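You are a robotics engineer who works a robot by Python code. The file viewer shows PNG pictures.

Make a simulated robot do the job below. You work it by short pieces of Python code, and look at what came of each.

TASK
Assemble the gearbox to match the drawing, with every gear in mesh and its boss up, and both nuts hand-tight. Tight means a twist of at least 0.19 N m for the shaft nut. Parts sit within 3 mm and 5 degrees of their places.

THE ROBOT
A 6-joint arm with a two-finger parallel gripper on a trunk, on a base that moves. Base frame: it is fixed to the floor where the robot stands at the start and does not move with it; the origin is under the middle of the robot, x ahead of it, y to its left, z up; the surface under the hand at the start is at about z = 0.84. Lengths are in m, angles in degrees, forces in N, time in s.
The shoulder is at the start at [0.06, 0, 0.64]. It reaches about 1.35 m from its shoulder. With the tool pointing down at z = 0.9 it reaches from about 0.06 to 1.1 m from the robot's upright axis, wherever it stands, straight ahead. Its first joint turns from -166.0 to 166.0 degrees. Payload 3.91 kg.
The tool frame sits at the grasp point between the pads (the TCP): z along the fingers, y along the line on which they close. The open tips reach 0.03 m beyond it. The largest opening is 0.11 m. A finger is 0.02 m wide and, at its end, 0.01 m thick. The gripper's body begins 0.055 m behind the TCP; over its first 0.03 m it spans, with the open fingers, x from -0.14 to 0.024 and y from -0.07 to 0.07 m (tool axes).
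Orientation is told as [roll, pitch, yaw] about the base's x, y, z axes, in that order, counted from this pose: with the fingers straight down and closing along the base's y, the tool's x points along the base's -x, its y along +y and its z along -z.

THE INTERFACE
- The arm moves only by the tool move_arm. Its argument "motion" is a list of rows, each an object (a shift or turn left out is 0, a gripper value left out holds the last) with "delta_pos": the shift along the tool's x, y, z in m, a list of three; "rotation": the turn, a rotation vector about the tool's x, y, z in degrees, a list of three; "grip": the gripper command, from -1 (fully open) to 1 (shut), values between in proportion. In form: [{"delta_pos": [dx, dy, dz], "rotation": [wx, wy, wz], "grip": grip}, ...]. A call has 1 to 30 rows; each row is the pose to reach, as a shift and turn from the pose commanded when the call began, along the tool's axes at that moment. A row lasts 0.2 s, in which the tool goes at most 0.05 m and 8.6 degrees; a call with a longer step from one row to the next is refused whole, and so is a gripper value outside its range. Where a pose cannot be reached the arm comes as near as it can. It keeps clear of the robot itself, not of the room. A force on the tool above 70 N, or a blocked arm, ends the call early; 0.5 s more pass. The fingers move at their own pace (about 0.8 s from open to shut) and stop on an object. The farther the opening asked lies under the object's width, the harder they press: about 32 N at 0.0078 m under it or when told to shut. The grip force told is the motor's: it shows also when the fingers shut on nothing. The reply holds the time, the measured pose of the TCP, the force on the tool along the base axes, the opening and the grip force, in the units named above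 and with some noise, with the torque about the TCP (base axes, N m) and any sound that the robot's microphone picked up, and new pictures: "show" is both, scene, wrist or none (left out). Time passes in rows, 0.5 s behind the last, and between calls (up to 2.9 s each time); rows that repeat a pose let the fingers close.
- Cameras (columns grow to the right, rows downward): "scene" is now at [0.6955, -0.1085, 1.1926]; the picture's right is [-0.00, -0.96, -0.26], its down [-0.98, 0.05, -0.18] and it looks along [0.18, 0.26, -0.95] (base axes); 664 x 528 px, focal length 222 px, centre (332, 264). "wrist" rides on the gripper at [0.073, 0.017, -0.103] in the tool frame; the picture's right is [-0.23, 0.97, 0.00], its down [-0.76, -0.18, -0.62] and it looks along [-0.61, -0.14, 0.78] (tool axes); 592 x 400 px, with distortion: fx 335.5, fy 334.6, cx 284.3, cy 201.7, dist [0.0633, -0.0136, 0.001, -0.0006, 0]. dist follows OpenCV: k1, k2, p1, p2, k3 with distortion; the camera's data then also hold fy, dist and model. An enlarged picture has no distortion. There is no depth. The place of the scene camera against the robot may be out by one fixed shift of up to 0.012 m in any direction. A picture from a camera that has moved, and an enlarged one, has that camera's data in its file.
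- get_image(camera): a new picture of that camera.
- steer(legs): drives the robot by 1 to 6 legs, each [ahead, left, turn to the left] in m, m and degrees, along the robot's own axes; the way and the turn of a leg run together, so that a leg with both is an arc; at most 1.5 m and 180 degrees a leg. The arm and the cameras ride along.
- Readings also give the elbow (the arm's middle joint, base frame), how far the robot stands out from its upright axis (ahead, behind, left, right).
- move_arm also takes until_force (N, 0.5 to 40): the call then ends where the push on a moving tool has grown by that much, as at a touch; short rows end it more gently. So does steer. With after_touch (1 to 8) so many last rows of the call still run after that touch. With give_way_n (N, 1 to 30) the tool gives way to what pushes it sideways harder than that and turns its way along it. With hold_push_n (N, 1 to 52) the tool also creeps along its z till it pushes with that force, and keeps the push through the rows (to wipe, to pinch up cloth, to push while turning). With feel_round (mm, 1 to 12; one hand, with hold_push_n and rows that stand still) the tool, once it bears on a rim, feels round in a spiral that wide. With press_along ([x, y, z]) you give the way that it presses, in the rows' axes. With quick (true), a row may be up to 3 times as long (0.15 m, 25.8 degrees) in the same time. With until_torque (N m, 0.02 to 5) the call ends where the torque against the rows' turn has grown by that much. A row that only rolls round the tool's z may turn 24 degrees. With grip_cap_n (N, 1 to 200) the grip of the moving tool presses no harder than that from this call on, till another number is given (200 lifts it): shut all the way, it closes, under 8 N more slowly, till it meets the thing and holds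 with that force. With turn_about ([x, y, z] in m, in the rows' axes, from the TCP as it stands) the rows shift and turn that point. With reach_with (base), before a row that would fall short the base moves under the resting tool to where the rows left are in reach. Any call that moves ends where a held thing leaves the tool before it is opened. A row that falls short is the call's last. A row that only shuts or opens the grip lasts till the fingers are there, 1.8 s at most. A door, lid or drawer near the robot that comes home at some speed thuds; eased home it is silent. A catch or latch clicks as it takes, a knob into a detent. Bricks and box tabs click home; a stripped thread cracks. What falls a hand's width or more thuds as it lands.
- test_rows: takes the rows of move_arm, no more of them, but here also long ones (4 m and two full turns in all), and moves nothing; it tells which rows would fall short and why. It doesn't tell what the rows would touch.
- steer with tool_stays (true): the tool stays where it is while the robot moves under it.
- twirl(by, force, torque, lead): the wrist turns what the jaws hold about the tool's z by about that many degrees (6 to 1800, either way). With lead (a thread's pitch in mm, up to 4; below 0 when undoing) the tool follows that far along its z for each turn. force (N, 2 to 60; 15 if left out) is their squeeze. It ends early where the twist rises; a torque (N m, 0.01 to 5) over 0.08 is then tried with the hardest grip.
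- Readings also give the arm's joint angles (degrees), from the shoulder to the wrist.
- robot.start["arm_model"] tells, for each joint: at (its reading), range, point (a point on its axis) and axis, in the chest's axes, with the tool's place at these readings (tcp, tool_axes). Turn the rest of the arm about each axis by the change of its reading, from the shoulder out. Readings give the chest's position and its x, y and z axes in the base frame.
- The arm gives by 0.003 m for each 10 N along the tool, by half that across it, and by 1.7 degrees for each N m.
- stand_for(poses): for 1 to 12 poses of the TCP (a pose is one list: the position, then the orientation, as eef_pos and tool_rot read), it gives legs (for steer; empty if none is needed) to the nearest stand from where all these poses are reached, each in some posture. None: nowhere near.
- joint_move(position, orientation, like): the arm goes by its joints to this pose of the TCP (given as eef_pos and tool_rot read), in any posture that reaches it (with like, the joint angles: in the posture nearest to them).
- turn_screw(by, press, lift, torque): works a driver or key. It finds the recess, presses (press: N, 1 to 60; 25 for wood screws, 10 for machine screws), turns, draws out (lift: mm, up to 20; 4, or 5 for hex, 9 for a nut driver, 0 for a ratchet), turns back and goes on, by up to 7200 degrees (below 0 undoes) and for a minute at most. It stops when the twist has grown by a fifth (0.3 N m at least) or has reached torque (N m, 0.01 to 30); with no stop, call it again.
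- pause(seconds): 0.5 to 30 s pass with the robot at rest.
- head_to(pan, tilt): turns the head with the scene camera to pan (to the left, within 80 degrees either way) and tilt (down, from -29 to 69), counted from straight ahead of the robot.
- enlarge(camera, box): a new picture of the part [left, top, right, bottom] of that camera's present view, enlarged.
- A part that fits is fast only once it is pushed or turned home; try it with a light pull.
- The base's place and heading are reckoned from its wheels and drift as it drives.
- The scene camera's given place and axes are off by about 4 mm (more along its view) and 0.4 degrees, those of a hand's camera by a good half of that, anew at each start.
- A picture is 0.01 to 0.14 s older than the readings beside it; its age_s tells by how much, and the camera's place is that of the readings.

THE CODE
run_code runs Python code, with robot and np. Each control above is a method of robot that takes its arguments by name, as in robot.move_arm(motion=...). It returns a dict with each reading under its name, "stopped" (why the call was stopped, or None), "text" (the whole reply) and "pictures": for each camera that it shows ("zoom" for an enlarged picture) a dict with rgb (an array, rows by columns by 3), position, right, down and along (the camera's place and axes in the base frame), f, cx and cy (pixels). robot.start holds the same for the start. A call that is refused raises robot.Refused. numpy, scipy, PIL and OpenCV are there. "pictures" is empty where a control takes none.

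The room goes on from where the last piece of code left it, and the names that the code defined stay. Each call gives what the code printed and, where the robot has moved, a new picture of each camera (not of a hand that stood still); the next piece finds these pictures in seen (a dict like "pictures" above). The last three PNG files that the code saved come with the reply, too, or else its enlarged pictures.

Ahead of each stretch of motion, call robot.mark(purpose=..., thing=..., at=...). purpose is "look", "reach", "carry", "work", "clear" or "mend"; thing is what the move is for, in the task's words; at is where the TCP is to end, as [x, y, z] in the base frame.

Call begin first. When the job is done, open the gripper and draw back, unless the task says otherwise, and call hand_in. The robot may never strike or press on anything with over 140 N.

Request:
begin()

```text
The code runs in /workdir/runs/start0.
clock: 0.0
eef_pos: [0.5662, -0.134, 1.1567]
tool_rot: [0.0, 0.0, 0.0]
wrist_force: [-0.3, 0.3, 0.7]
torque: [0.02, 0.02, 0.02]
width: 0.1099
finger_force: 0.1
joint angles: [14.8, -5.7, 0.0, 87.0, 0.0, 98.6, -14.8]
elbow: [0.0475, 0.0049, 1.2333]
robot x, y, heading: [-0.0008, -0.0033, 0.2]
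stands out: [0.709, 0.305, 0.305, 0.305]
chest position: [0.0609, -0.0003, 0.6396]
chest axes: [[1.0, 0.0, -0.0024], [0.0, 1.0, 0.0004], [0.0024, -0.0004, 1.0]]
head pan, tilt: [15.3, -10.7]
at 0 s; pictures: scene, wrist
```

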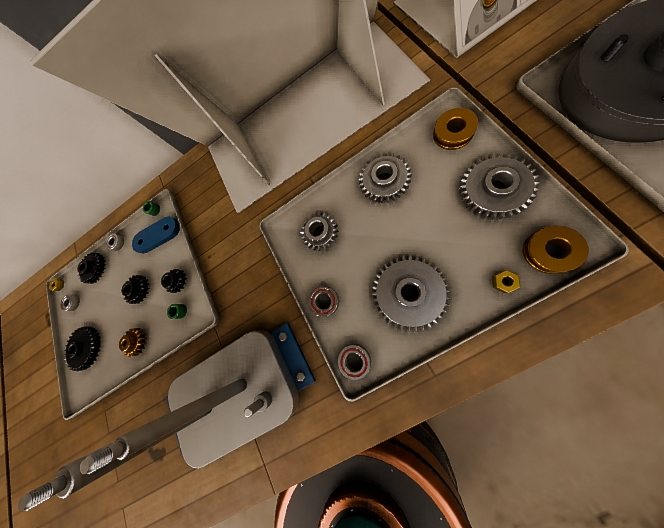

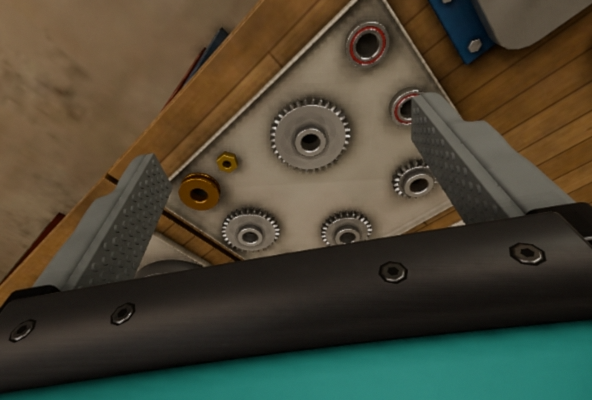

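```python
import json
for k,v in robot.start.items():
    if k=='pictures':
        for c,p in v.items():
            print(c,{a:(b if a!='rgb' else b.shape) for a,b in p.items()})
    else: print(k,':',v)
print([m for m in dir(robot) if not m.startswith('_')])
```

```text
stopped : None
text : clock: 0.0
eef_pos: [0.5662, -0.134, 1.1567]
tool_rot: [0.0, 0.0, 0.0]
wrist_force: [-0.3, 0.3, 0.7]
torque: [0.02, 0.02, 0.02]
width: 0.1099
finger_force: 0.1
joint angles: [14.8, -5.7, 0.0, 87.0, 0.0, 98.6, -14.8]
elbow: [0.0475, 0.0049, 1.2333]
robot x, y, heading: [-0.0008, -0.0033, 0.2]
stands out: [0.709, 0.305, 0.305, 0.305]
chest position: [0.0609, -0.0003, 0.6396]
chest axes: [[1.0, 0.0, -0.0024], [0.0, 1.0, 0.0004], [0.0024, -0.0004, 1.0]]
head pan, tilt: [15.3, -10.7]
clock : 0.0
eef_pos : [0.5662, -0.134, 1.1567]
tool_rot : [0.0, 0.0, 0.0]
wrist_force : [-0.3, 0.3, 0.7]
torque : [0.02, 0.02, 0.02]
width : 0.1099
finger_force : 0.1
joint angles : [14.8, -5.7, 0.0, 87.0, 0.0, 98.6, -14.8]
elbow : [0.0475, 0.0049, 1.2333]
robot x, y, heading : [-0.0008, -0.0033, 0.2]
stands out : [0.709, 0.305, 0.305, 0.305]
chest position : [0.0609, -0.0003, 0.6396]
chest axes : [[1.0, 0.0, -0.0024], [0.0, 1.0, 0.0004], [0.0024, -0.0004, 1.0]]
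head pan, tilt : [15.3, -10.7]
scene {'position': array([ 0.6955, -0.1085,  1.1926]), 'right': array([-2.000e-04, -9.647e-01, -2.633e-01]), 'down': array([-0.9828,  0.0488, -0.1782]), 'along': array([ 0.1848,  0.2587, -0.9481]), 'f': 222.5, 'cx': 332.0, 'cy': 264.0, 'age_s': 0.137, 'rgb': (528, 664, 3)}
wrist {'position': array([ 0.4936, -0.118 ,  1.2589]), 'right': array([0.2261, 0.9741, 0.001 ]), 'down': array([ 0.7625, -0.1778,  0.622 ]), 'along': array([ 0.6061, -0.1399, -0.783 ]), 'f': 335.5, 'cx': 284.3, 'cy': 201.7, 'fy': 334.6, 'dist': array([ 0.0633, -0.0136,  0.001 , -0.0006,  0.    ]), 'model': 'radial', 'age_s': 0.105, 'rgb': (400, 592, 3)}
arm_model : {'at': [14.84, -5.7, 0.0, 86.99, 0.01, 98.62, -14.84], 'range': [[-164.0, 164.0], [-84.0, 118.0], [0.0, 0.0], [2.0, 147.0], [-164.0, 164.0], [-115.0, 115.0], [-172.0, 172.0]], 'point': [[-0.0012, 0.0002, -0.1493], [-0.0016, 0.0003, 0.0007], [-0.0191, 0.0048, 0.1776], [-0.0155, 0.0038, 0.5951], [0.1449, -0.0387, 0.6677], [0.5003, -0.1329, 0.725], [0.5006, -0.1329, 0.655]], 'axis': [[0.0024, -0.0004, -1.0], [0.2561, 0.9667, 0.0002], [0.0, 0.0, 0.0], [0.2561, 0.9667, 0.0002], [0.9551, -0.2531, 0.154], [0.2561, 0.9667, 0.0004], [0.004, -0.0006, -1.0]], 'slides': [False, False, False, False, False, False, False], 'tcp': [0.5011, -0.133, 0.52], 'tool_axes': [[-1.0, -0.0001, -0.004], [-0.0001, 1.0, -0.0006], [0.004, -0.0006, -1.0]]}
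['Refused', 'start']
at 0 s; pictures: none, as the robot has not moved
```

```python
from PIL import Image
import cv2
def save(p,name):
    Image.fromarray(np.asarray(p['rgb'] if isinstance(p,dict) else p).astype(np.uint8)).save(name)
r1=robot.enlarge(camera='scene',box=[0,170,330,528])
r2=robot.enlarge(camera='scene',box=[250,70,640,410])
r3=robot.enlarge(camera='scene',box=[380,0,664,180])
for i,r in enumerate([r1,r2,r3]):
    p=r['pictures']['zoom']; print({a:(b if a!='rgb' else b.shape) for a,b in p.items()}); save(p,f'z{i}.png')
print(r1['text'])
```

```text
{'position': array([ 0.6955, -0.1085,  1.1926]), 'right': array([-2.000e-04, -9.647e-01, -2.633e-01]), 'down': array([-0.9828,  0.0488, -0.1782]), 'along': array([ 0.1848,  0.2587, -0.9481]), 'f': 328.2, 'cx': 489.7, 'cy': 138.6, 'age_s': 0.137, 'rgb': (528, 664, 3)}
{'position': array([ 0.6955, -0.1085,  1.1926]), 'right': array([-2.000e-04, -9.647e-01, -2.633e-01]), 'down': array([-0.9828,  0.0488, -0.1782]), 'along': array([ 0.1848,  0.2587, -0.9481]), 'f': 345.6, 'cx': 156.5, 'cy': 301.3, 'age_s': 0.137, 'rgb': (528, 664, 3)}
{'position': array([ 0.6955, -0.1085,  1.1926]), 'right': array([-2.000e-04, -9.647e-01, -2.633e-01]), 'down': array([-0.9828,  0.0488, -0.1782]), 'along': array([ 0.1848,  0.2587, -0.9481]), 'f': 520.2, 'cx': -112.2, 'cy': 617.2, 'age_s': 0.137, 'rgb': (528, 664, 3)}
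1.48 times; it has an f, cx and cy of its own
at 0 s; pictures: z0.png, z1.png, z2.png
```

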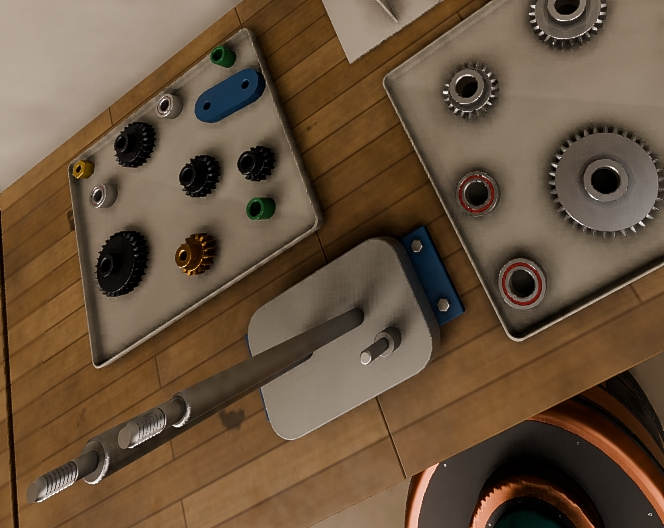

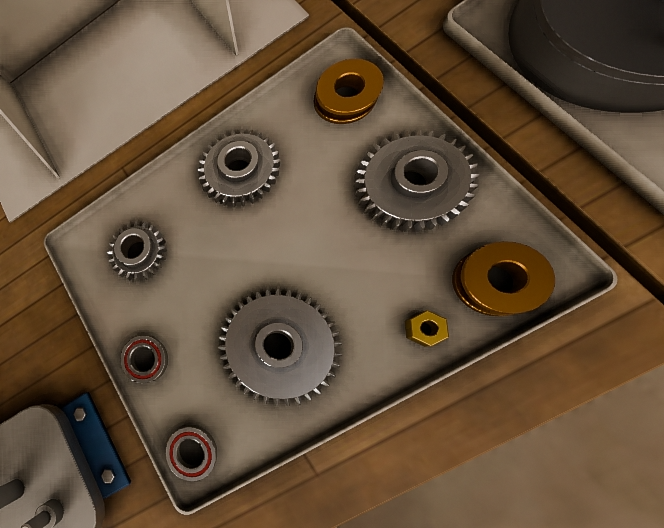

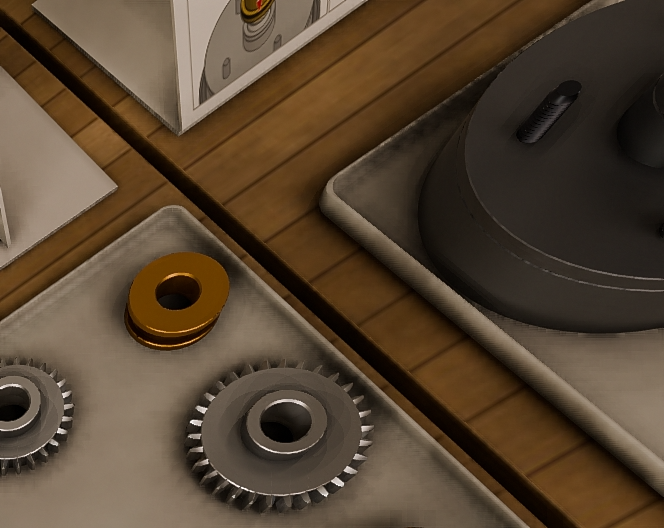

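```python
def ray(p,u,v):
    if 'dist' in p and p.get('dist') is not None:
        K=np.array([[p['f'],0,p['cx']],[0,p.get('fy',p['f']),p['cy']],[0,0,1.]])
        x,y=cv2.undistortPoints(np.array([[[u,v]]],float),K,np.array(p['dist'],float))[0,0]
    else:
        x=(u-p['cx'])/p['f']; y=(v-p['cy'])/p.get('fy',p['f'])
    d=np.array(p['along'])+x*np.array(p['right'])+y*np.array(p['down'])
    return d/np.linalg.norm(d)
def onz(p,u,v,z):
    d=ray(p,u,v); o=np.array(p['position']); return o+d*(z-o[2])/d[2]
def proj(p,X):
    X=np.atleast_2d(np.array(X,float))-np.array(p['position'])
    zc=X@np.array(p['along']); x=X@np.array(p['right'])/zc; y=X@np.array(p['down'])/zc
    if p.get('dist') is not None:
        k1,k2,p1,p2,k3=p['dist']; r2=x*x+y*y; s=1+k1*r2+k2*r2*r2+k3*r2**3
        x,y=x*s+2*p1*x*y+p2*(r2+2*x*x), y*s+p1*(r2+2*y*y)+2*p2*x*y
    uv=np.stack([p['cx']+p['f']*x,p['cy']+p.get('fy',p['f'])*y],-1)
    uv[zc<=0]=-1e5
    return uv
def topview(p,x0,x1,y0,y1,z,res=0.001):
    xs=np.arange(x1,x0,-res); ys=np.arange(y1,y0,-res)
    XX,YY=np.meshgrid(xs,ys,indexing='ij')
    uv=proj(p,np.stack([XX.ravel(),YY.ravel(),np.full(XX.size,z)],-1)).reshape(len(xs),len(ys),2).astype(np.float32)
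    return cv2.remap(np.asarray(p['rgb']).astype(np.uint8),uv[...,0],uv[...,1],cv2.INTER_CUBIC)
S0=robot.start['pictures']['scene']; W0=robot.start['pictures']['wrist']
save(topview(S0,0.2,1.3,-0.6,0.9,0.84,0.0015),'top.png')
for n,(u,v) in dict(big=(411,293),tray_c1=(350,400),tray_c2=(627,250),tray_c3=(456,88),tray_c4=(262,222),t2a=(66,419),t2b=(216,325),t2c=(168,189),t2d=(47,280),base=(235,400),draw=(458,55)).items():
    print(n,onz(S0,u,v,0.845).round(3))
print(onz(W0,311,135,0.85))
```

```text
big [ 0.714 -0.134  0.845]
tray_c1 [ 0.561 -0.041  0.845]
tray_c2 [ 0.762 -0.385  0.845]
tray_c3 [ 1.046 -0.224  0.845]
tray_c4 [0.85  0.123 0.845]
t2a [0.466 0.555 0.845]
t2b [0.661 0.205 0.845]
t2c [0.954 0.369 0.845]
t2d [0.759 0.726 0.845]
base [0.542 0.153 0.845]
draw [ 1.11  -0.233  0.845]
[ 0.70664705 -0.13025329  0.85      ]
at 0 s; pictures: top.png
```

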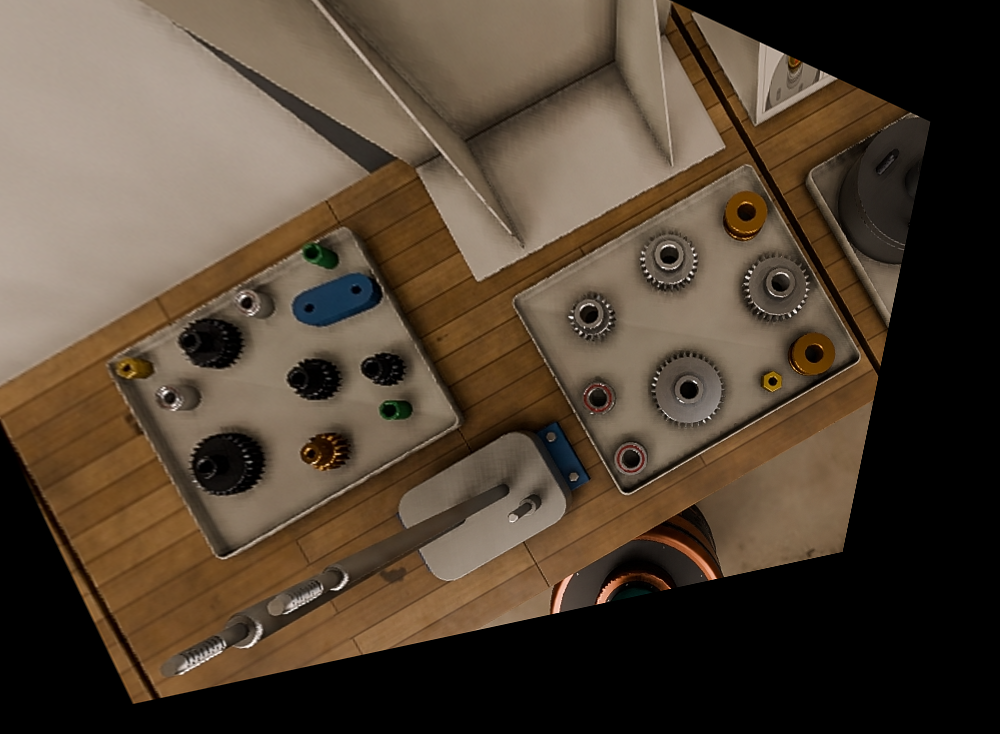

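```python
def cam(p): return {a:(np.round(b,4).tolist() if a!='rgb' and not isinstance(b,str) else '') for a,b in p.items()}
robot.mark(purpose='look',thing='drawing',at=[0.566,-0.134,1.157])
r=robot.head_to(pan=-25,tilt=-29)
print(r['text']); S1=r['pictures']['scene']; print(cam(S1))
```

```text
clock: 1.5
eef_pos: [0.5663, -0.1345, 1.1566]
tool_rot: [0.0, 0.1, 0.0]
wrist_force: [-0.4, 0.6, 0.8]
torque: [0.0, 0.0, 0.05]
width: 0.1099
finger_force: 0.1
joint angles: [14.9, -5.7, 0.0, 87.0, 0.0, 98.7, -14.9]
elbow: [0.0475, 0.0049, 1.2333]
robot x, y, heading: [-0.0008, -0.0033, 0.2]
stands out: [0.73, 0.305, 0.305, 0.305]
chest position: [0.0609, -0.0003, 0.6396]
chest axes: [[1.0, 0.0, -0.0024], [0.0, 1.0, 0.0004], [0.0024, -0.0004, 1.0]]
head pan, tilt: [-24.9, -28.7]
{'position': [0.7235, -0.1676, 1.2144], 'right': [0.0008, -0.9071, 0.4209], 'down': [-0.8778, -0.2023, -0.4343], 'along': [0.4791, -0.3691, -0.7964], 'f': 222.5, 'cx': 332.0, 'cy': 264.0, 'age_s': 0.133, 'rgb': ''}
at 1 s; pictures: scene, wrist
```

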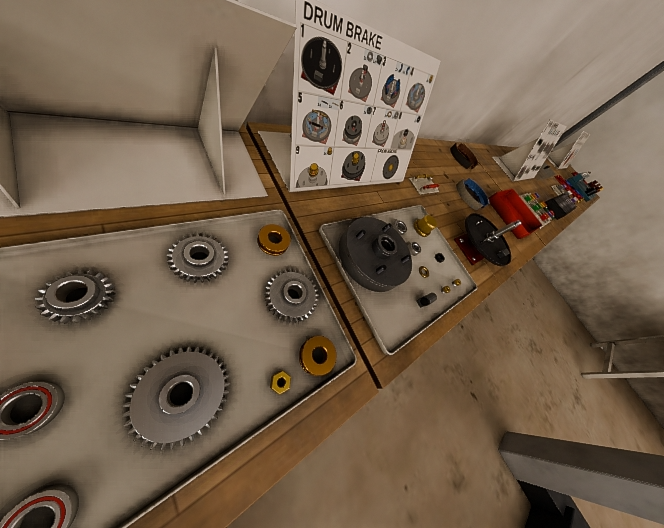

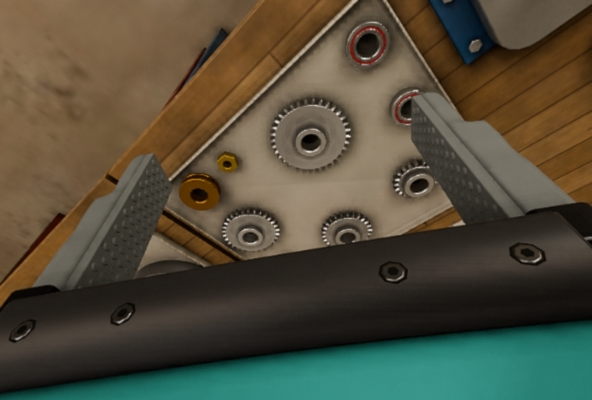

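```python
r=robot.head_to(pan=40,tilt=-29)
print(r['text']); S2=r['pictures']['scene']; print(cam(S2))
```

```text
clock: 3.2
eef_pos: [0.5664, -0.1345, 1.1566]
tool_rot: [0.0, 0.1, 0.0]
wrist_force: [0.0, 0.8, -0.5]
torque: [0.04, 0.0, 0.0]
width: 0.1099
finger_force: 0.2
joint angles: [14.9, -5.7, 0.0, 87.0, 0.0, 98.7, -14.9]
elbow: [0.0475, 0.0049, 1.2333]
robot x, y, heading: [-0.0008, -0.0033, 0.2]
stands out: [0.73, 0.305, 0.305, 0.305]
chest position: [0.0609, -0.0003, 0.6396]
chest axes: [[1.0, 0.0, -0.0024], [0.0, 1.0, 0.0004], [0.0024, -0.0004, 1.0]]
head pan, tilt: [40.0, -28.7]
{'position': [0.7236, -0.084, 1.2255], 'right': [-0.0011, -0.7657, -0.6432], 'down': [-0.8777, 0.309, -0.3664], 'along': [0.4793, 0.5641, -0.6723], 'f': 222.5, 'cx': 332.0, 'cy': 264.0, 'age_s': 0.118, 'rgb': ''}
at 3 s; pictures: scene, wrist
```

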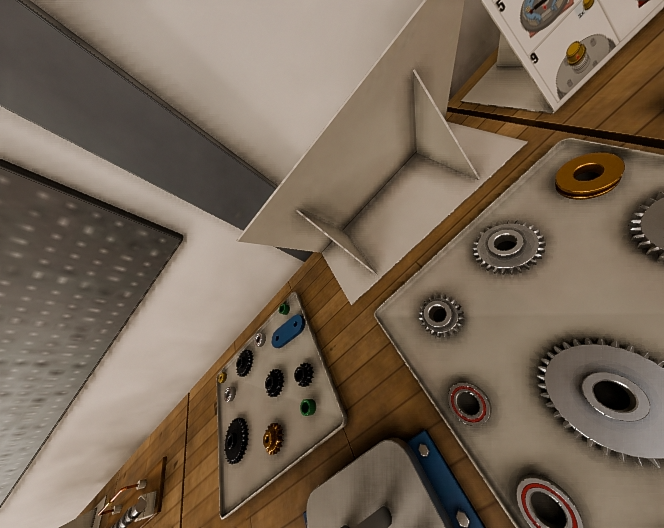

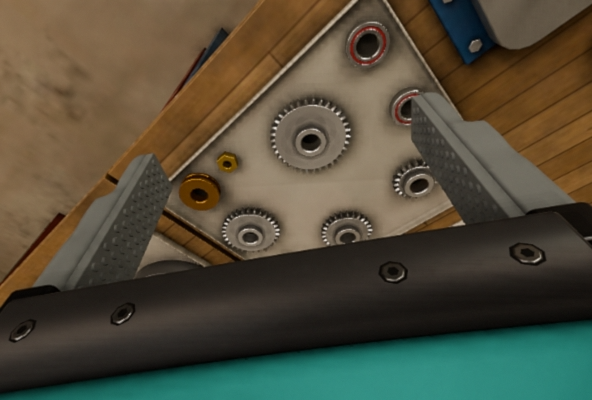

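```python
def tri(obs):
    A=np.zeros((3,3)); b=np.zeros(3)
    for p,u,v in obs:
        d=ray(p,u,v); M=np.eye(3)-np.outer(d,d); A+=M; b+=M@np.array(p['position'])
    X=np.linalg.solve(A,b)
    err=[np.linalg.norm(proj(p,X)[0]-[u,v]) for p,u,v in obs]
    return X,np.round(err,1)
print('panel top-left',tri([(S0,33,66),(S2,239,240)]))
print('brace top L',tri([(S0,156,54),(S2,298,209)]))
print('brace top R',tri([(S1,217,45),(S2,415,69)]))
print('plate front R',tri([(S0,430,78),(S1,267,195),(S2,527,141)]))
print('plate front L',tri([(S0,236,212),(S2,351,304)]))
r=robot.head_to(pan=55,tilt=15)
print(r['text']); S3=r['pictures']['scene']; print(cam(S3))
```

```text
panel top-left (array([0.92015684, 0.20958745, 1.10047702]), array([1.5, 0.9]))
brace top L (array([0.98166197, 0.14127356, 1.04590894]), array([0.8, 0.5]))
brace top R (array([ 1.10719792, -0.08185797,  1.04532358]), array([1.3, 1.2]))
plate front R (array([ 1.08038907, -0.18729063,  0.84232013]), array([0.3, 0.3, 0.3]))
plate front L (array([0.87772983, 0.1824899 , 0.84456528]), array([0.2, 0.2]))
clock: 4.7
eef_pos: [0.5664, -0.1345, 1.1566]
tool_rot: [0.0, 0.1, 0.0]
wrist_force: [0.4, 0.3, 0.3]
torque: [-0.01, 0.0, 0.04]
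width: 0.1099
finger_force: 0.1
joint angles: [14.9, -5.7, 0.0, 87.0, 0.0, 98.7, -14.9]
elbow: [0.0475, 0.0049, 1.2333]
robot x, y, heading: [-0.0008, -0.0033, 0.2]
stands out: [0.686, 0.305, 0.305, 0.305]
chest position: [0.0609, -0.0003, 0.6396]
chest axes: [[1.0, 0.0, -0.0024], [0.0, 1.0, 0.0004], [0.0024, -0.0004, 1.0]]
head pan, tilt: [54.9, 14.9]
{'position': [0.6496, -0.0476, 1.2248], 'right': [-0.0014, -0.5746, -0.8185], 'down': [-0.9661, -0.2107, 0.1496], 'along': [-0.2583, 0.7909, -0.5548], 'f': 222.5, 'cx': 332.0, 'cy': 264.0, 'age_s': 0.12, 'rgb': ''}
at 5 s; pictures: scene, wrist
```

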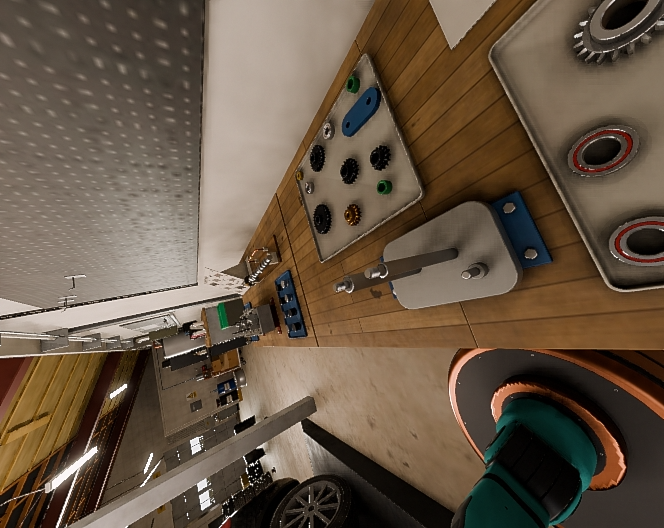

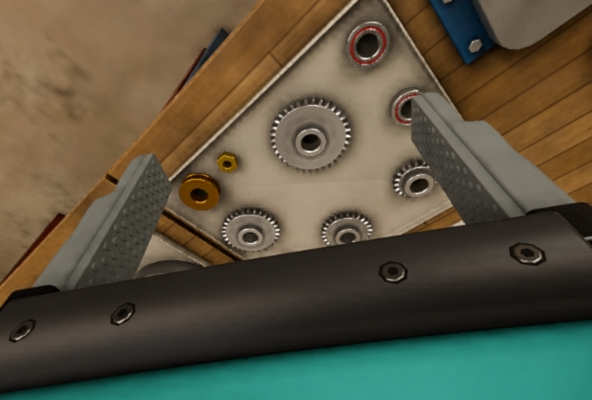

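```python
def zoom(camera,box,name=None):
    p=robot.enlarge(camera=camera,box=[int(b) for b in box])['pictures']['zoom']
    if name: save(p,name)
    return p
Z3a=zoom('scene',[320,160,560,350],'a.png')
Z3b=zoom('scene',[280,45,440,270],'b.png')
Z3c=zoom('scene',[150,220,310,350],'c.png')
for n,o in dict(top1=[(S0,25,502),(S3,340,287)],top2=[(S0,86,466),(S3,369,273)],stud=[(S0,248,413),(S3,465,276)],peg=[(S2,184,236),(S3,197,287)]).items():
    X,e=tri(o); print(n,X.round(3),e,'u,n',round(0.495*X[0]-0.869*X[1],3),round(0.869*X[0]+0.495*X[1],3))
```

```text
top1 [0.548 0.169 1.061] [2.  1.1] u,n 0.124 0.559
top2 [0.575 0.124 1.053] [0.1 0.1] u,n 0.177 0.561
stud [0.552 0.089 0.901] [0.3 0.3] u,n 0.196 0.524
peg [ 0.684 -0.152  1.234] [141718.3 141763.6] u,n 0.471 0.519
at 5 s; pictures: a.png, b.png, c.png
```

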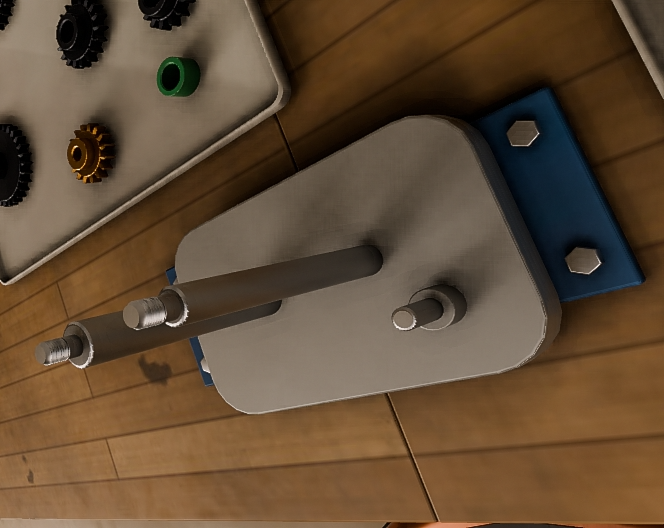

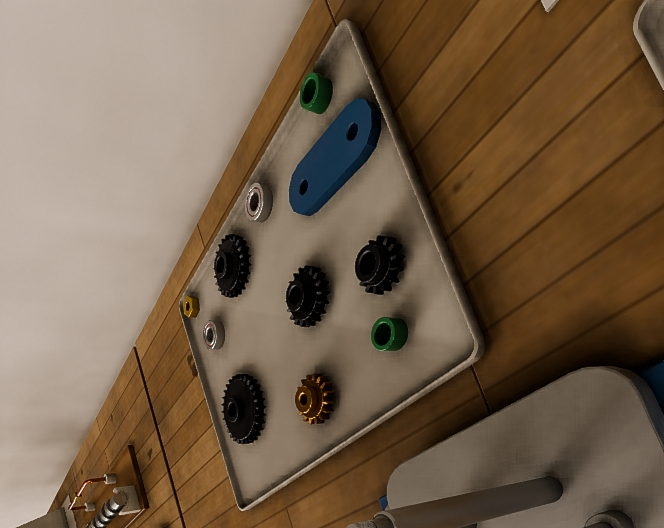

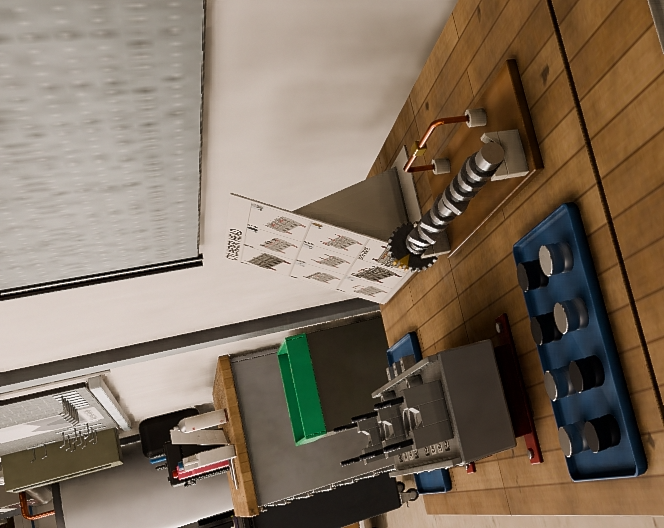

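```python
from scipy.spatial.transform import Rotation as Rot, Slerp
from scipy.optimize import least_squares
R0=np.diag([-1.,1,-1])
def Rrpy(r,p,y): return Rot.from_euler('xyz',[r,p,y],degrees=True).as_matrix()@R0
def rpyR(R): return Rot.from_matrix(R@R0.T).as_euler('xyz',degrees=True)
# bench frame
ang=np.radians(29.7); NN=np.array([np.cos(ang),np.sin(ang),0]); UU=np.array([np.sin(ang),-np.cos(ang),0])
def un(X): X=np.array(X); return np.round([X@UU,X@NN,X[2]],4)
def UN(u,n,z): return u*UU+n*NN+np.array([0,0,z])
AM=robot.start['arm_model']; CP=np.array(robot.start['chest position']); CA=np.array(robot.start['chest axes']).T
def fk(q):
    R=np.eye(3); t=np.zeros(3); pts=[]
    for i in range(7):
        a=np.array(AM['axis'][i]); p=np.array(AM['point'][i])
        pts.append(CP+CA@(R@p+t))
        if np.linalg.norm(a)<0.5: continue
        Ri=Rot.from_rotvec(a/np.linalg.norm(a)*np.radians(q[i]-AM['at'][i])).as_matrix()
        t=R@(p-Ri@p)+t; R=R@Ri
    return CP+CA@(R@np.array(AM['tcp'])+t), CA@R@np.array(AM['tool_axes']).T, np.array(pts)
def ik(P,R,q0):
    idx=[0,1,3,4,5,6]; rg=np.array(AM['range'])[idx]
    def f(x):
        q=np.zeros(7); q[idx]=x; p,Rr,_=fk(q)
        return np.r_[(p-P)*10,Rot.from_matrix(Rr@R.T).as_rotvec()]
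    s=least_squares(f,np.clip(np.array(q0,float)[idx],rg[:,0]+.1,rg[:,1]-.1),bounds=(rg[:,0],rg[:,1]))
    q=np.zeros(7); q[idx]=s.x
    return q,np.linalg.norm(s.fun)
def edge_clear(q):
    _,_,pts=fk(q); a,b=pts[1],pts[3]
    d=[np.hypot(max(0,0.395-(x@NN)),max(0,x[2]-0.84) if x[2]>0.84 else max(0,0.78-x[2])) for x in a+np.linspace(0,1,40)[:,None]*(b-a)]
    return round(min(d),3)
class St: pass
st=St(); st.last=r; st.P=np.array(r['eef_pos'],float); st.R=Rrpy(0,0,0); st.grip=-1
def meas(r=None):
    r=r or st.last
    return np.array(r['eef_pos'],float),Rrpy(*r['tool_rot'])
def rows_for(poses):
    return [dict(delta_pos=(st.R.T@(P-st.P)).tolist(),rotation=Rot.from_matrix(st.R.T@R).as_rotvec(degrees=True).tolist(),grip=float(g)) for P,R,g in poses]
def brief(r):
    print('t',r['clock'],'pos',r['eef_pos'],'rot',r['tool_rot'],'F',r['wrist_force'],'T',r['torque'],'w',r['width'],'ff',r['finger_force'],'stopped:',r['stopped'])
    extra=[l for l in r['text'].split('\n') if l.split(':')[0] not in ('clock','eef_pos','tool_rot','wrist_force','torque','width','finger_force','joint angles','elbow','robot x, y, heading','stands out','chest position','chest axes','head pan, tilt')]
    if extra: print('   ',' | '.join(extra))
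def camT(pan,tilt):
    # scene camera in tool frame (approx)
    p,t=np.radians([pan,tilt]); al=np.array([np.sin(t),np.cos(t)*np.sin(p),np.cos(t)*np.cos(p)]); dn=np.array([np.cos(t),-np.sin(t)*np.sin(p),-np.sin(t)*np.cos(p)])
    return np.array([-0.081,0,-0.13])+0.1054*al-0.029*dn, al
q0=r['joint angles']; print(fk(q0)[0],rpyR(fk(q0)[1]))
for th,cn,cz in [(25,0.85,1.30),(35,0.98,1.27),(40,1.02,1.25),(45,1.02,1.25),(50,1.05,1.25)]:
    R=Rrpy(0,-th,29.7); c,al=camT(0,20); P=UN(0.45,cn,cz)-R@c
    q,e=ik(P,R,q0); print(th,cn,un(P),un(R@al),q.round(0),round(e,4),edge_clear(q))
for n,(u,v) in dict(s2=(365,262),s1=(270,300),stud=(445,305)).items(): print(n,un(onz(Z3a,u,v,0.87)))
```

```text
[ 0.56280937 -0.13399282  1.15825074] [ 0.00204294 -0.00214595  0.00421445]
25 0.85 [0.45   0.7935 1.2504] [-0.      0.0872 -0.9962] [  3.  27.   0.  36.  13.  95. -29.] 0.0 0.213
35 0.98 [0.45   0.9329 1.2114] [ 0.      0.2588 -0.9659] [ -1.  43.   0.  13.  16.  92. -24.] 0.0 0.109
40 1.02 [0.45   0.9782 1.1875] [-0.      0.342  -0.9397] [ -2.  45.   0.  15.  18.  84. -24.] 0.0 0.098
45 1.02 [0.45   0.9838 1.1841] [-0.      0.4226 -0.9063] [ -2.  39.   0.  29.  20.  72. -27.] 0.0 0.138
50 1.05 [0.45   1.0197 1.1812] [-0.     0.5   -0.866] [ -2.  42.   0.  24.  22.  69. -27.] 0.0 0.113
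s2 [0.1744 0.56   0.87  ]
s1 [0.1059 0.5573 0.87  ]
stud [0.2051 0.525  0.87  ]
at 5 s; pictures: none, as the robot has not moved
```

```python
def plan(wps,v=0.04,w=7.0,ease=True,blend=0.03):
    """wps: list of (P,R,grip) after the commanded pose. returns poses, one a row"""
    Ps=[st.P]+[np.array(a[0],float) for a in wps]; Rs=[st.R]+[a[1] for a in wps]; Gs=[st.grip]+[a[2] for a in wps]
    T=[0]
    for i in range(1,len(Ps)):
        d=np.linalg.norm(Ps[i]-Ps[i-1]); an=np.degrees(Rot.from_matrix(Rs[i]@Rs[i-1].T).magnitude())
        vi=wps[i-1][3] if len(wps[i-1])>3 else v
        T.append(T[-1]+max(d/vi,an/w,1e-3))
    T=np.array(T); sl=Slerp(T,Rot.from_matrix(np.array(Rs))); Ps=np.array(Ps)
    a=min(1.5,T[-1]/2) if ease else 0
    N=int(np.ceil(T[-1]+a)); tt=np.arange(1,N+1)*(T[-1]+a)/N; TT=T[-1]+a
    if a>0:
        s=np.where(tt<a,tt**2/(2*a),np.where(tt>TT-a,T[-1]-(TT-tt)**2/(2*a),tt-a/2))
    else: s=tt
    s=np.clip(s,0,T[-1]); s[-1]=T[-1]
    out=[]
    for x in s:
        out.append((np.array([np.interp(x,T,Ps[:,k]) for k in range(3)]),sl([x]).as_matrix()[0],float(np.interp(x,T,Gs))))
    return out
def run(poses,quiet=False,**kw):
    r=None
    while poses:
        ch,poses=poses[:30],poses[30:]
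        r=robot.move_arm(motion=rows_for(ch),**kw); st.last=r
        if r['stopped']:
            st.P,st.R=meas(r); st.grip=ch[-1][2]; brief(r); return r
        st.P,st.R,st.grip=ch[-1]
    if not quiet: brief(r)
    return r
def go(wps,v=0.04,w=7.0,ease=True,quiet=False,**kw): return run(plan(wps,v,w,ease),quiet,**kw)
def pic(c):
    return robot.get_image(camera=c)['pictures'][c]
R=Rrpy(0,-25,29.7); c,al=camT(0,20); P=UN(0.45,0.85,1.30)-R@c
robot.mark(purpose='look',thing='drawing',at=P.tolist())
r=go([(P,R,-1)])
r=robot.head_to(pan=20,tilt=0); st.last=r; S4=r['pictures']['scene']; print(cam(S4))
```

```text
t 8.1 pos [0.9117, 0.0038, 1.25] rot [-0.3, -25.0, 29.9] F [-0.1, -0.1, -0.2] T [-0.03, 0.03, -0.01] w 0.1099 ff 0.0 stopped: None
    joints allow a turn about the tool's z of: [200.0, -140.0]
{'position': [0.9686, 0.0771, 1.3273], 'right': [0.5928, -0.7444, -0.3074], 'down': [-0.786, -0.4516, -0.4222], 'along': [0.1755, 0.4919, -0.8528], 'f': 222.5, 'cx': 332.0, 'cy': 264.0, 'age_s': 0.11, 'rgb': ''}
at 10 s; pictures: scene, wrist
```

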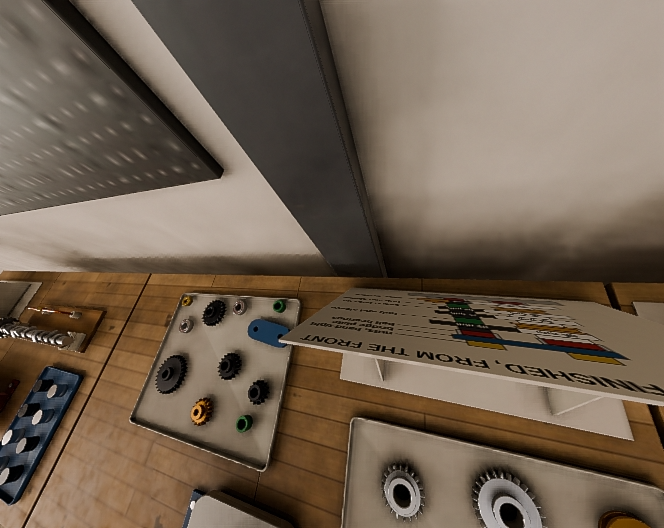

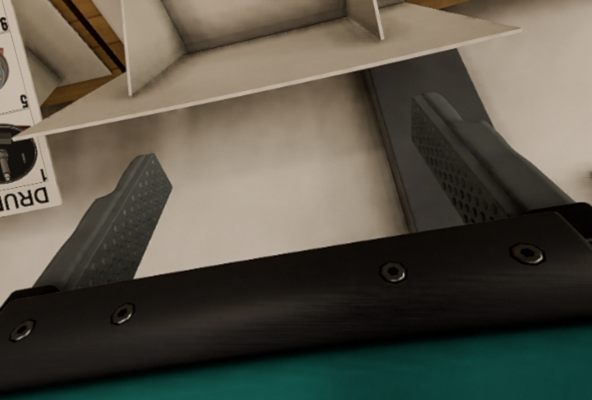

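```python
W4=seen['wrist']
for n,o in dict(peg=[(S2,184,236),(S4,223,176)],TL=[(S0,33,66),(S2,239,240),(S4,278,339),(W4,522,29)]).items():
    X,e=tri(o); print(n,un(X),e)
# column edges: vertical lines -> intersect azimuths
def vline(obs):
    A=[];b=[]
    for p,pts in obs:
        for u,v in pts:
            d=ray(p,u,v)[:2]; d/=np.linalg.norm(d); nrm=np.array([-d[1],d[0]]); A.append(nrm); b.append(nrm@np.array(p['position'])[:2])
    x=np.linalg.lstsq(np.array(A),np.array(b),rcond=None)[0]; return un([x[0],x[1],0])
print('col left',vline([(S2,[(0,105),(240,228)]),(S4,[(130,0),(335,272)])]))
print('col right',vline([(S2,[(5,0),(270,188)]),(S4,[(305,0),(382,272)])]))
print('TR',un(onz(W4,14,138,1.105)), 'BL',un(onz(S4,350,289,0.843)),'BR',un(onz(S4,604,298,0.843)),'back edge',un(onz(S4,300,276,0.84)))
Z4=zoom('scene',[270,230,664,440],'a.png')
```

```text
peg [0.1001 1.1466 1.1177] [0.4 0.5]
TL [0.2773 0.8913 1.1034] [0.6 2.4 2.4 8. ]
col left [0.2008 1.1165 0.    ]
col right [0.3107 1.1988 0.    ]
TR [0.6923 0.8763 1.105 ] BL [0.2748 1.0398 0.843 ] BR [0.7162 1.0429 0.843 ] back edge [0.1343 1.0708 0.84  ]
at 10 s; pictures: a.png
```

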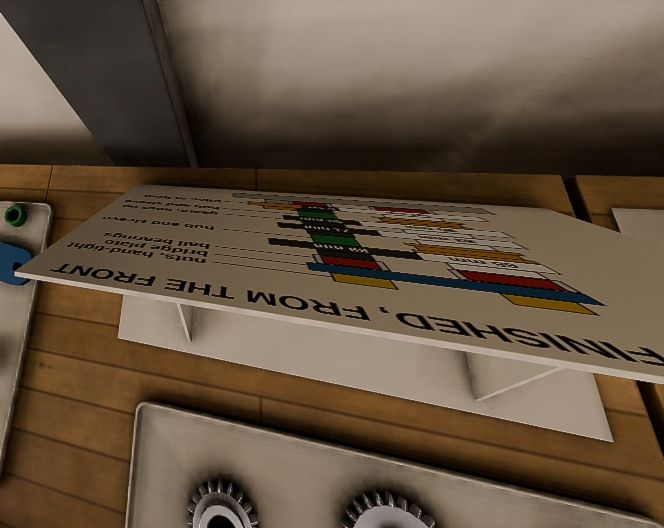

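```python
R=Rrpy(0,-45,29.7); P=UN(0.485,1.0,1.18)
q,e=ik(P,R,st.last['joint angles']); print(q.round(0),e,edge_clear(q))
print(robot.test_rows(motion=rows_for([(P,R,-1)]))['text'])
robot.mark(purpose='look',thing='drawing',at=P.tolist())
r=go([(P,R,-1)],v=0.03)
r=robot.head_to(pan=0,tilt=28); st.last=r; S5=r['pictures']['scene']; print(cam(S5), un(S5['position']))
```

```text
[ -0.  49.   0.   9.  21.  80. -25.] 0.026571981578075648 0.071
would fall short: row 1 (row 1: the arm is stretched; short by 0.012 m and 1.0 degrees; no clear posture reaches the last pose from here; it does with the base 0.2 m ahead and 0.0 to the left; it does with the tool turned by [15.0, -26.0, 0.0] degrees about the base axes; with reach_with the robot looks for a place from which the rows are in reach)
t 11.8 pos [1.0918, 0.0688, 1.1855] rot [0.2, -43.3, 29.6] F [-0.3, 0.0, -0.8] T [0.0, 0.01, -0.01] w 0.1099 ff 0.1 stopped: None
    out of reach, approached as far as the arm can: row 8 (row 8: the arm is stretched; short by 0.01 m and 1.0 degrees) | joints allow a turn about the tool's z of: [190.0, -140.0]
{'position': [1.1134, 0.0802, 1.2468], 'right': [0.4969, -0.8678, -0.0027], 'down': [-0.8371, -0.4785, -0.2651], 'along': [0.2288, 0.134, -0.9642], 'f': 222.5, 'cx': 332.0, 'cy': 264.0, 'age_s': 0.122, 'rgb': ''} [0.482  1.0069 1.2468]
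at 13 s; pictures: scene, wrist
```

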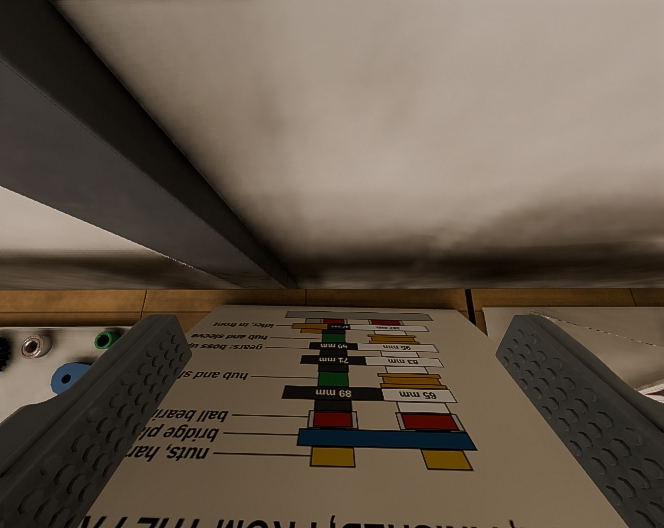

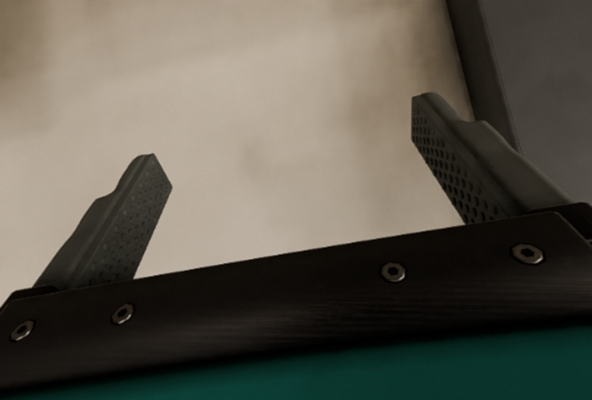

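```python
st.P,st.R=meas()
def tiles(camera,x0,y0,x1,y1,w=110,h=88):
    out=[]
    for y in np.arange(y0,y1-8,h-6):
        for x in np.arange(x0,x1-8,w-6):
            W,H=(664,528) if camera=='scene' else (592,400)
            xx=min(x,W-w); yy=min(y,H-h)
            out.append(zoom(camera,[xx,yy,xx+w,yy+h]))
    return out
def mosaic(ps,O,A,B,na,nb):
    ia,ib=np.meshgrid(np.arange(na),np.arange(nb))
    X=O+ia.ravel()[:,None]*A+ib.ravel()[:,None]*B
    img=np.zeros((nb,na,3),np.uint8)
    for p in ps:
        uv=proj(p,X).reshape(nb,na,2).astype(np.float32); H,W=p['rgb'].shape[:2]
        m=(uv[...,0]>1)&(uv[...,0]<W-2)&(uv[...,1]>1)&(uv[...,1]<H-2)
        im=cv2.remap(np.asarray(p['rgb']).astype(np.uint8),uv[...,0],uv[...,1],cv2.INTER_CUBIC)
        img[m]=im[m]
    return img
T5=tiles('scene',110,298,530,528)
O=UN(0.72,0.875,1.115); A=-UU*0.0003; B=(UN(0.72,1.043,0.843)-O); B=B/np.linalg.norm(B)*0.0003
img=mosaic([S5]+T5,O,A,B,1520,1080)
img=np.clip(img*1.7,0,255).astype(np.uint8)
save(img,'drawing.png')
```

```text
at 13 s; pictures: drawing.png
```

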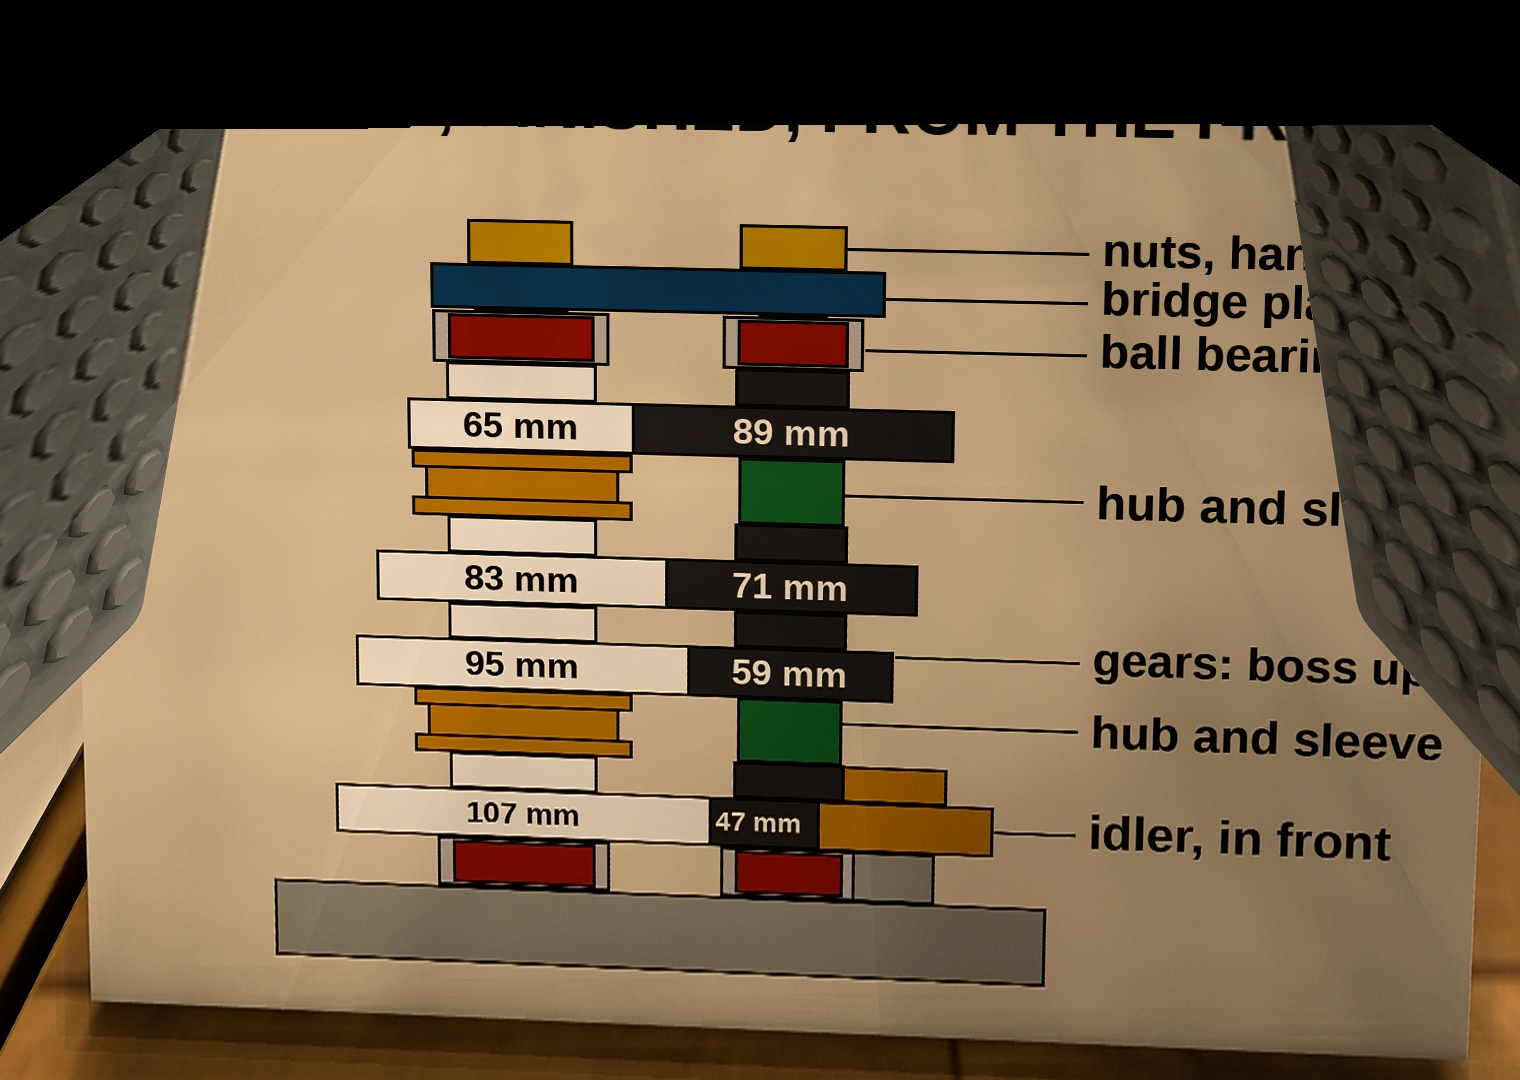

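```python
for n,(u,v,z) in dict(B1=(354,362,.858),B2=(323,301,.858),g107=(411,292,.868),g95=(501,180,.868),g83=(385,174,.868),g65=(319,229,.868),hub1=(557,248,.862),hub2=(456,126,.862),nut1=(507,281,.856),c1=(347,402,.85),c2=(630,251,.85),c3=(457,86,.85),c4=(259,224,.85)).items(): print(n,un(onz(S0,u,v,z)))
RV=Rrpy(0,0,29.7)
P=UN(0.345,0.52,1.10)
robot.mark(purpose='reach',thing='ball bearing (large, lower)',at=UN(0.345,0.52,0.877).tolist())
r=go([(UN(0.45,0.86,1.22),Rrpy(0,-30,29.7),-1),(UN(0.39,0.68,1.19),Rrpy(0,-10,29.7),-0.7),(P,RV,-0.3)])
r=robot.head_to(pan=20,tilt=12); st.last=r; S6=r['pictures']['scene']; print(cam(S6), un(S6['position']))
W6=pic('wrist')
```

```text
B1 [0.3487 0.511  0.858 ]
B2 [0.3506 0.6092 0.858 ]
g107 [0.4687 0.5548 0.868 ]
g95 [0.65   0.6221 0.868 ]
g83 [0.5358 0.7268 0.868 ]
g65 [0.4034 0.7108 0.868 ]
hub1 [0.6458 0.5132 0.862 ]
hub2 [0.6612 0.7306 0.862 ]
nut1 [0.5786 0.507  0.856 ]
c1 [0.3099 0.4683 0.85  ]
c2 [0.7096 0.4699 0.85  ]
c3 [0.7123 0.796  0.85  ]
c4 [0.3096 0.7959 0.85  ]
t 16.9 pos [0.6219, -0.0433, 1.1008] rot [0.1, -0.2, 29.9] F [0.0, 0.7, -0.2] T [0.02, 0.0, 0.0] w 0.072 ff 0.1 stopped: None
    joints allow a turn about the tool's z of: [200.0, -130.0]
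{'position': [0.6804, 0.0322, 1.1304], 'right': [0.4692, -0.8141, -0.3421], 'down': [-0.8128, -0.5496, 0.1932], 'along': [-0.3453, 0.1874, -0.9196], 'f': 222.5, 'cx': 332.0, 'cy': 264.0, 'age_s': 0.121, 'rgb': ''} [0.3091 0.607  1.1304]
at 18 s; pictures: scene, wrist
```

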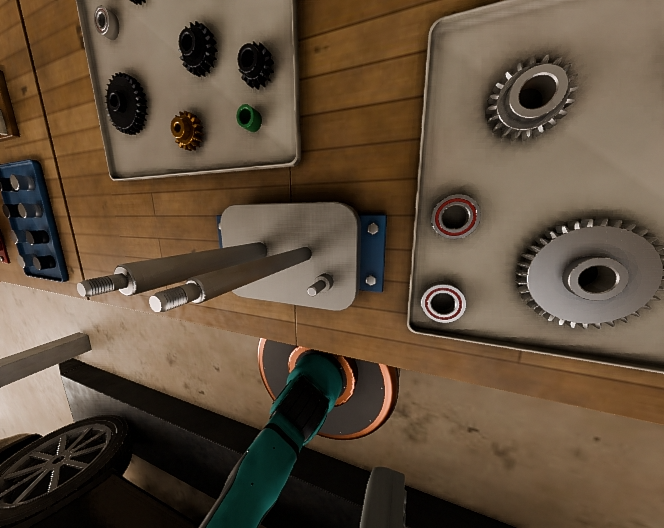

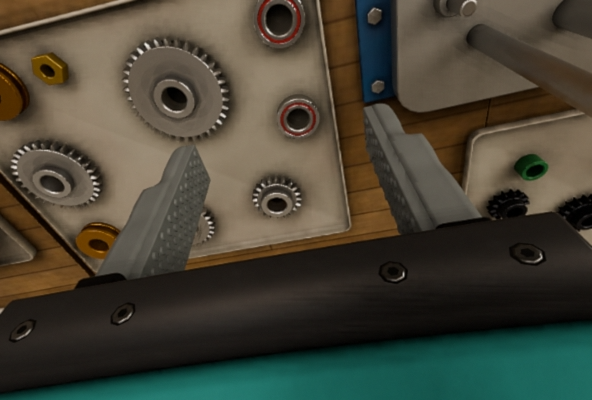

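```python
def toolpose(p_w):
    pass
for i in range(3):
    rr=robot.get_image(camera='wrist'); print(cam(rr['pictures']['wrist'])['position'],cam(rr['pictures']['wrist'])['along'],[k for k in rr.keys()], rr.get('eef_pos'))
T6=tiles('scene',60,0,664,340)
TW6=tiles('wrist',0,0,592,260,w=100,h=68)
print(len(T6),len(TW6),cam(TW6[0]))
zoom('scene',[65,220,225,340],'a.png'); zoom('scene',[220,190,400,330],'b.png'); zoom('scene',[400,180,540,335],'c.png')
```

```text
[0.5491, -0.0655, 1.2021] [0.597, 0.1833, -0.781] ['stopped', 'text', 'taken', 'pictures'] None
[0.5491, -0.0655, 1.2021] [0.597, 0.1833, -0.781] ['stopped', 'text', 'taken', 'pictures'] None
[0.5491, -0.0655, 1.2021] [0.597, 0.1833, -0.781] ['stopped', 'text', 'taken', 'pictures'] None
30 35 {'position': [0.5491, -0.0655, 1.2021], 'right': [-0.2904, 0.9569, 0.0026], 'down': [0.7479, 0.2252, 0.6245], 'along': [0.597, 0.1833, -0.781], 'f': 1997.1, 'cx': 1637.6, 'cy': 1166.0, 'age_s': 0.123, 'rgb': ''}
at 18 s; pictures: a.png, b.png, c.png
```

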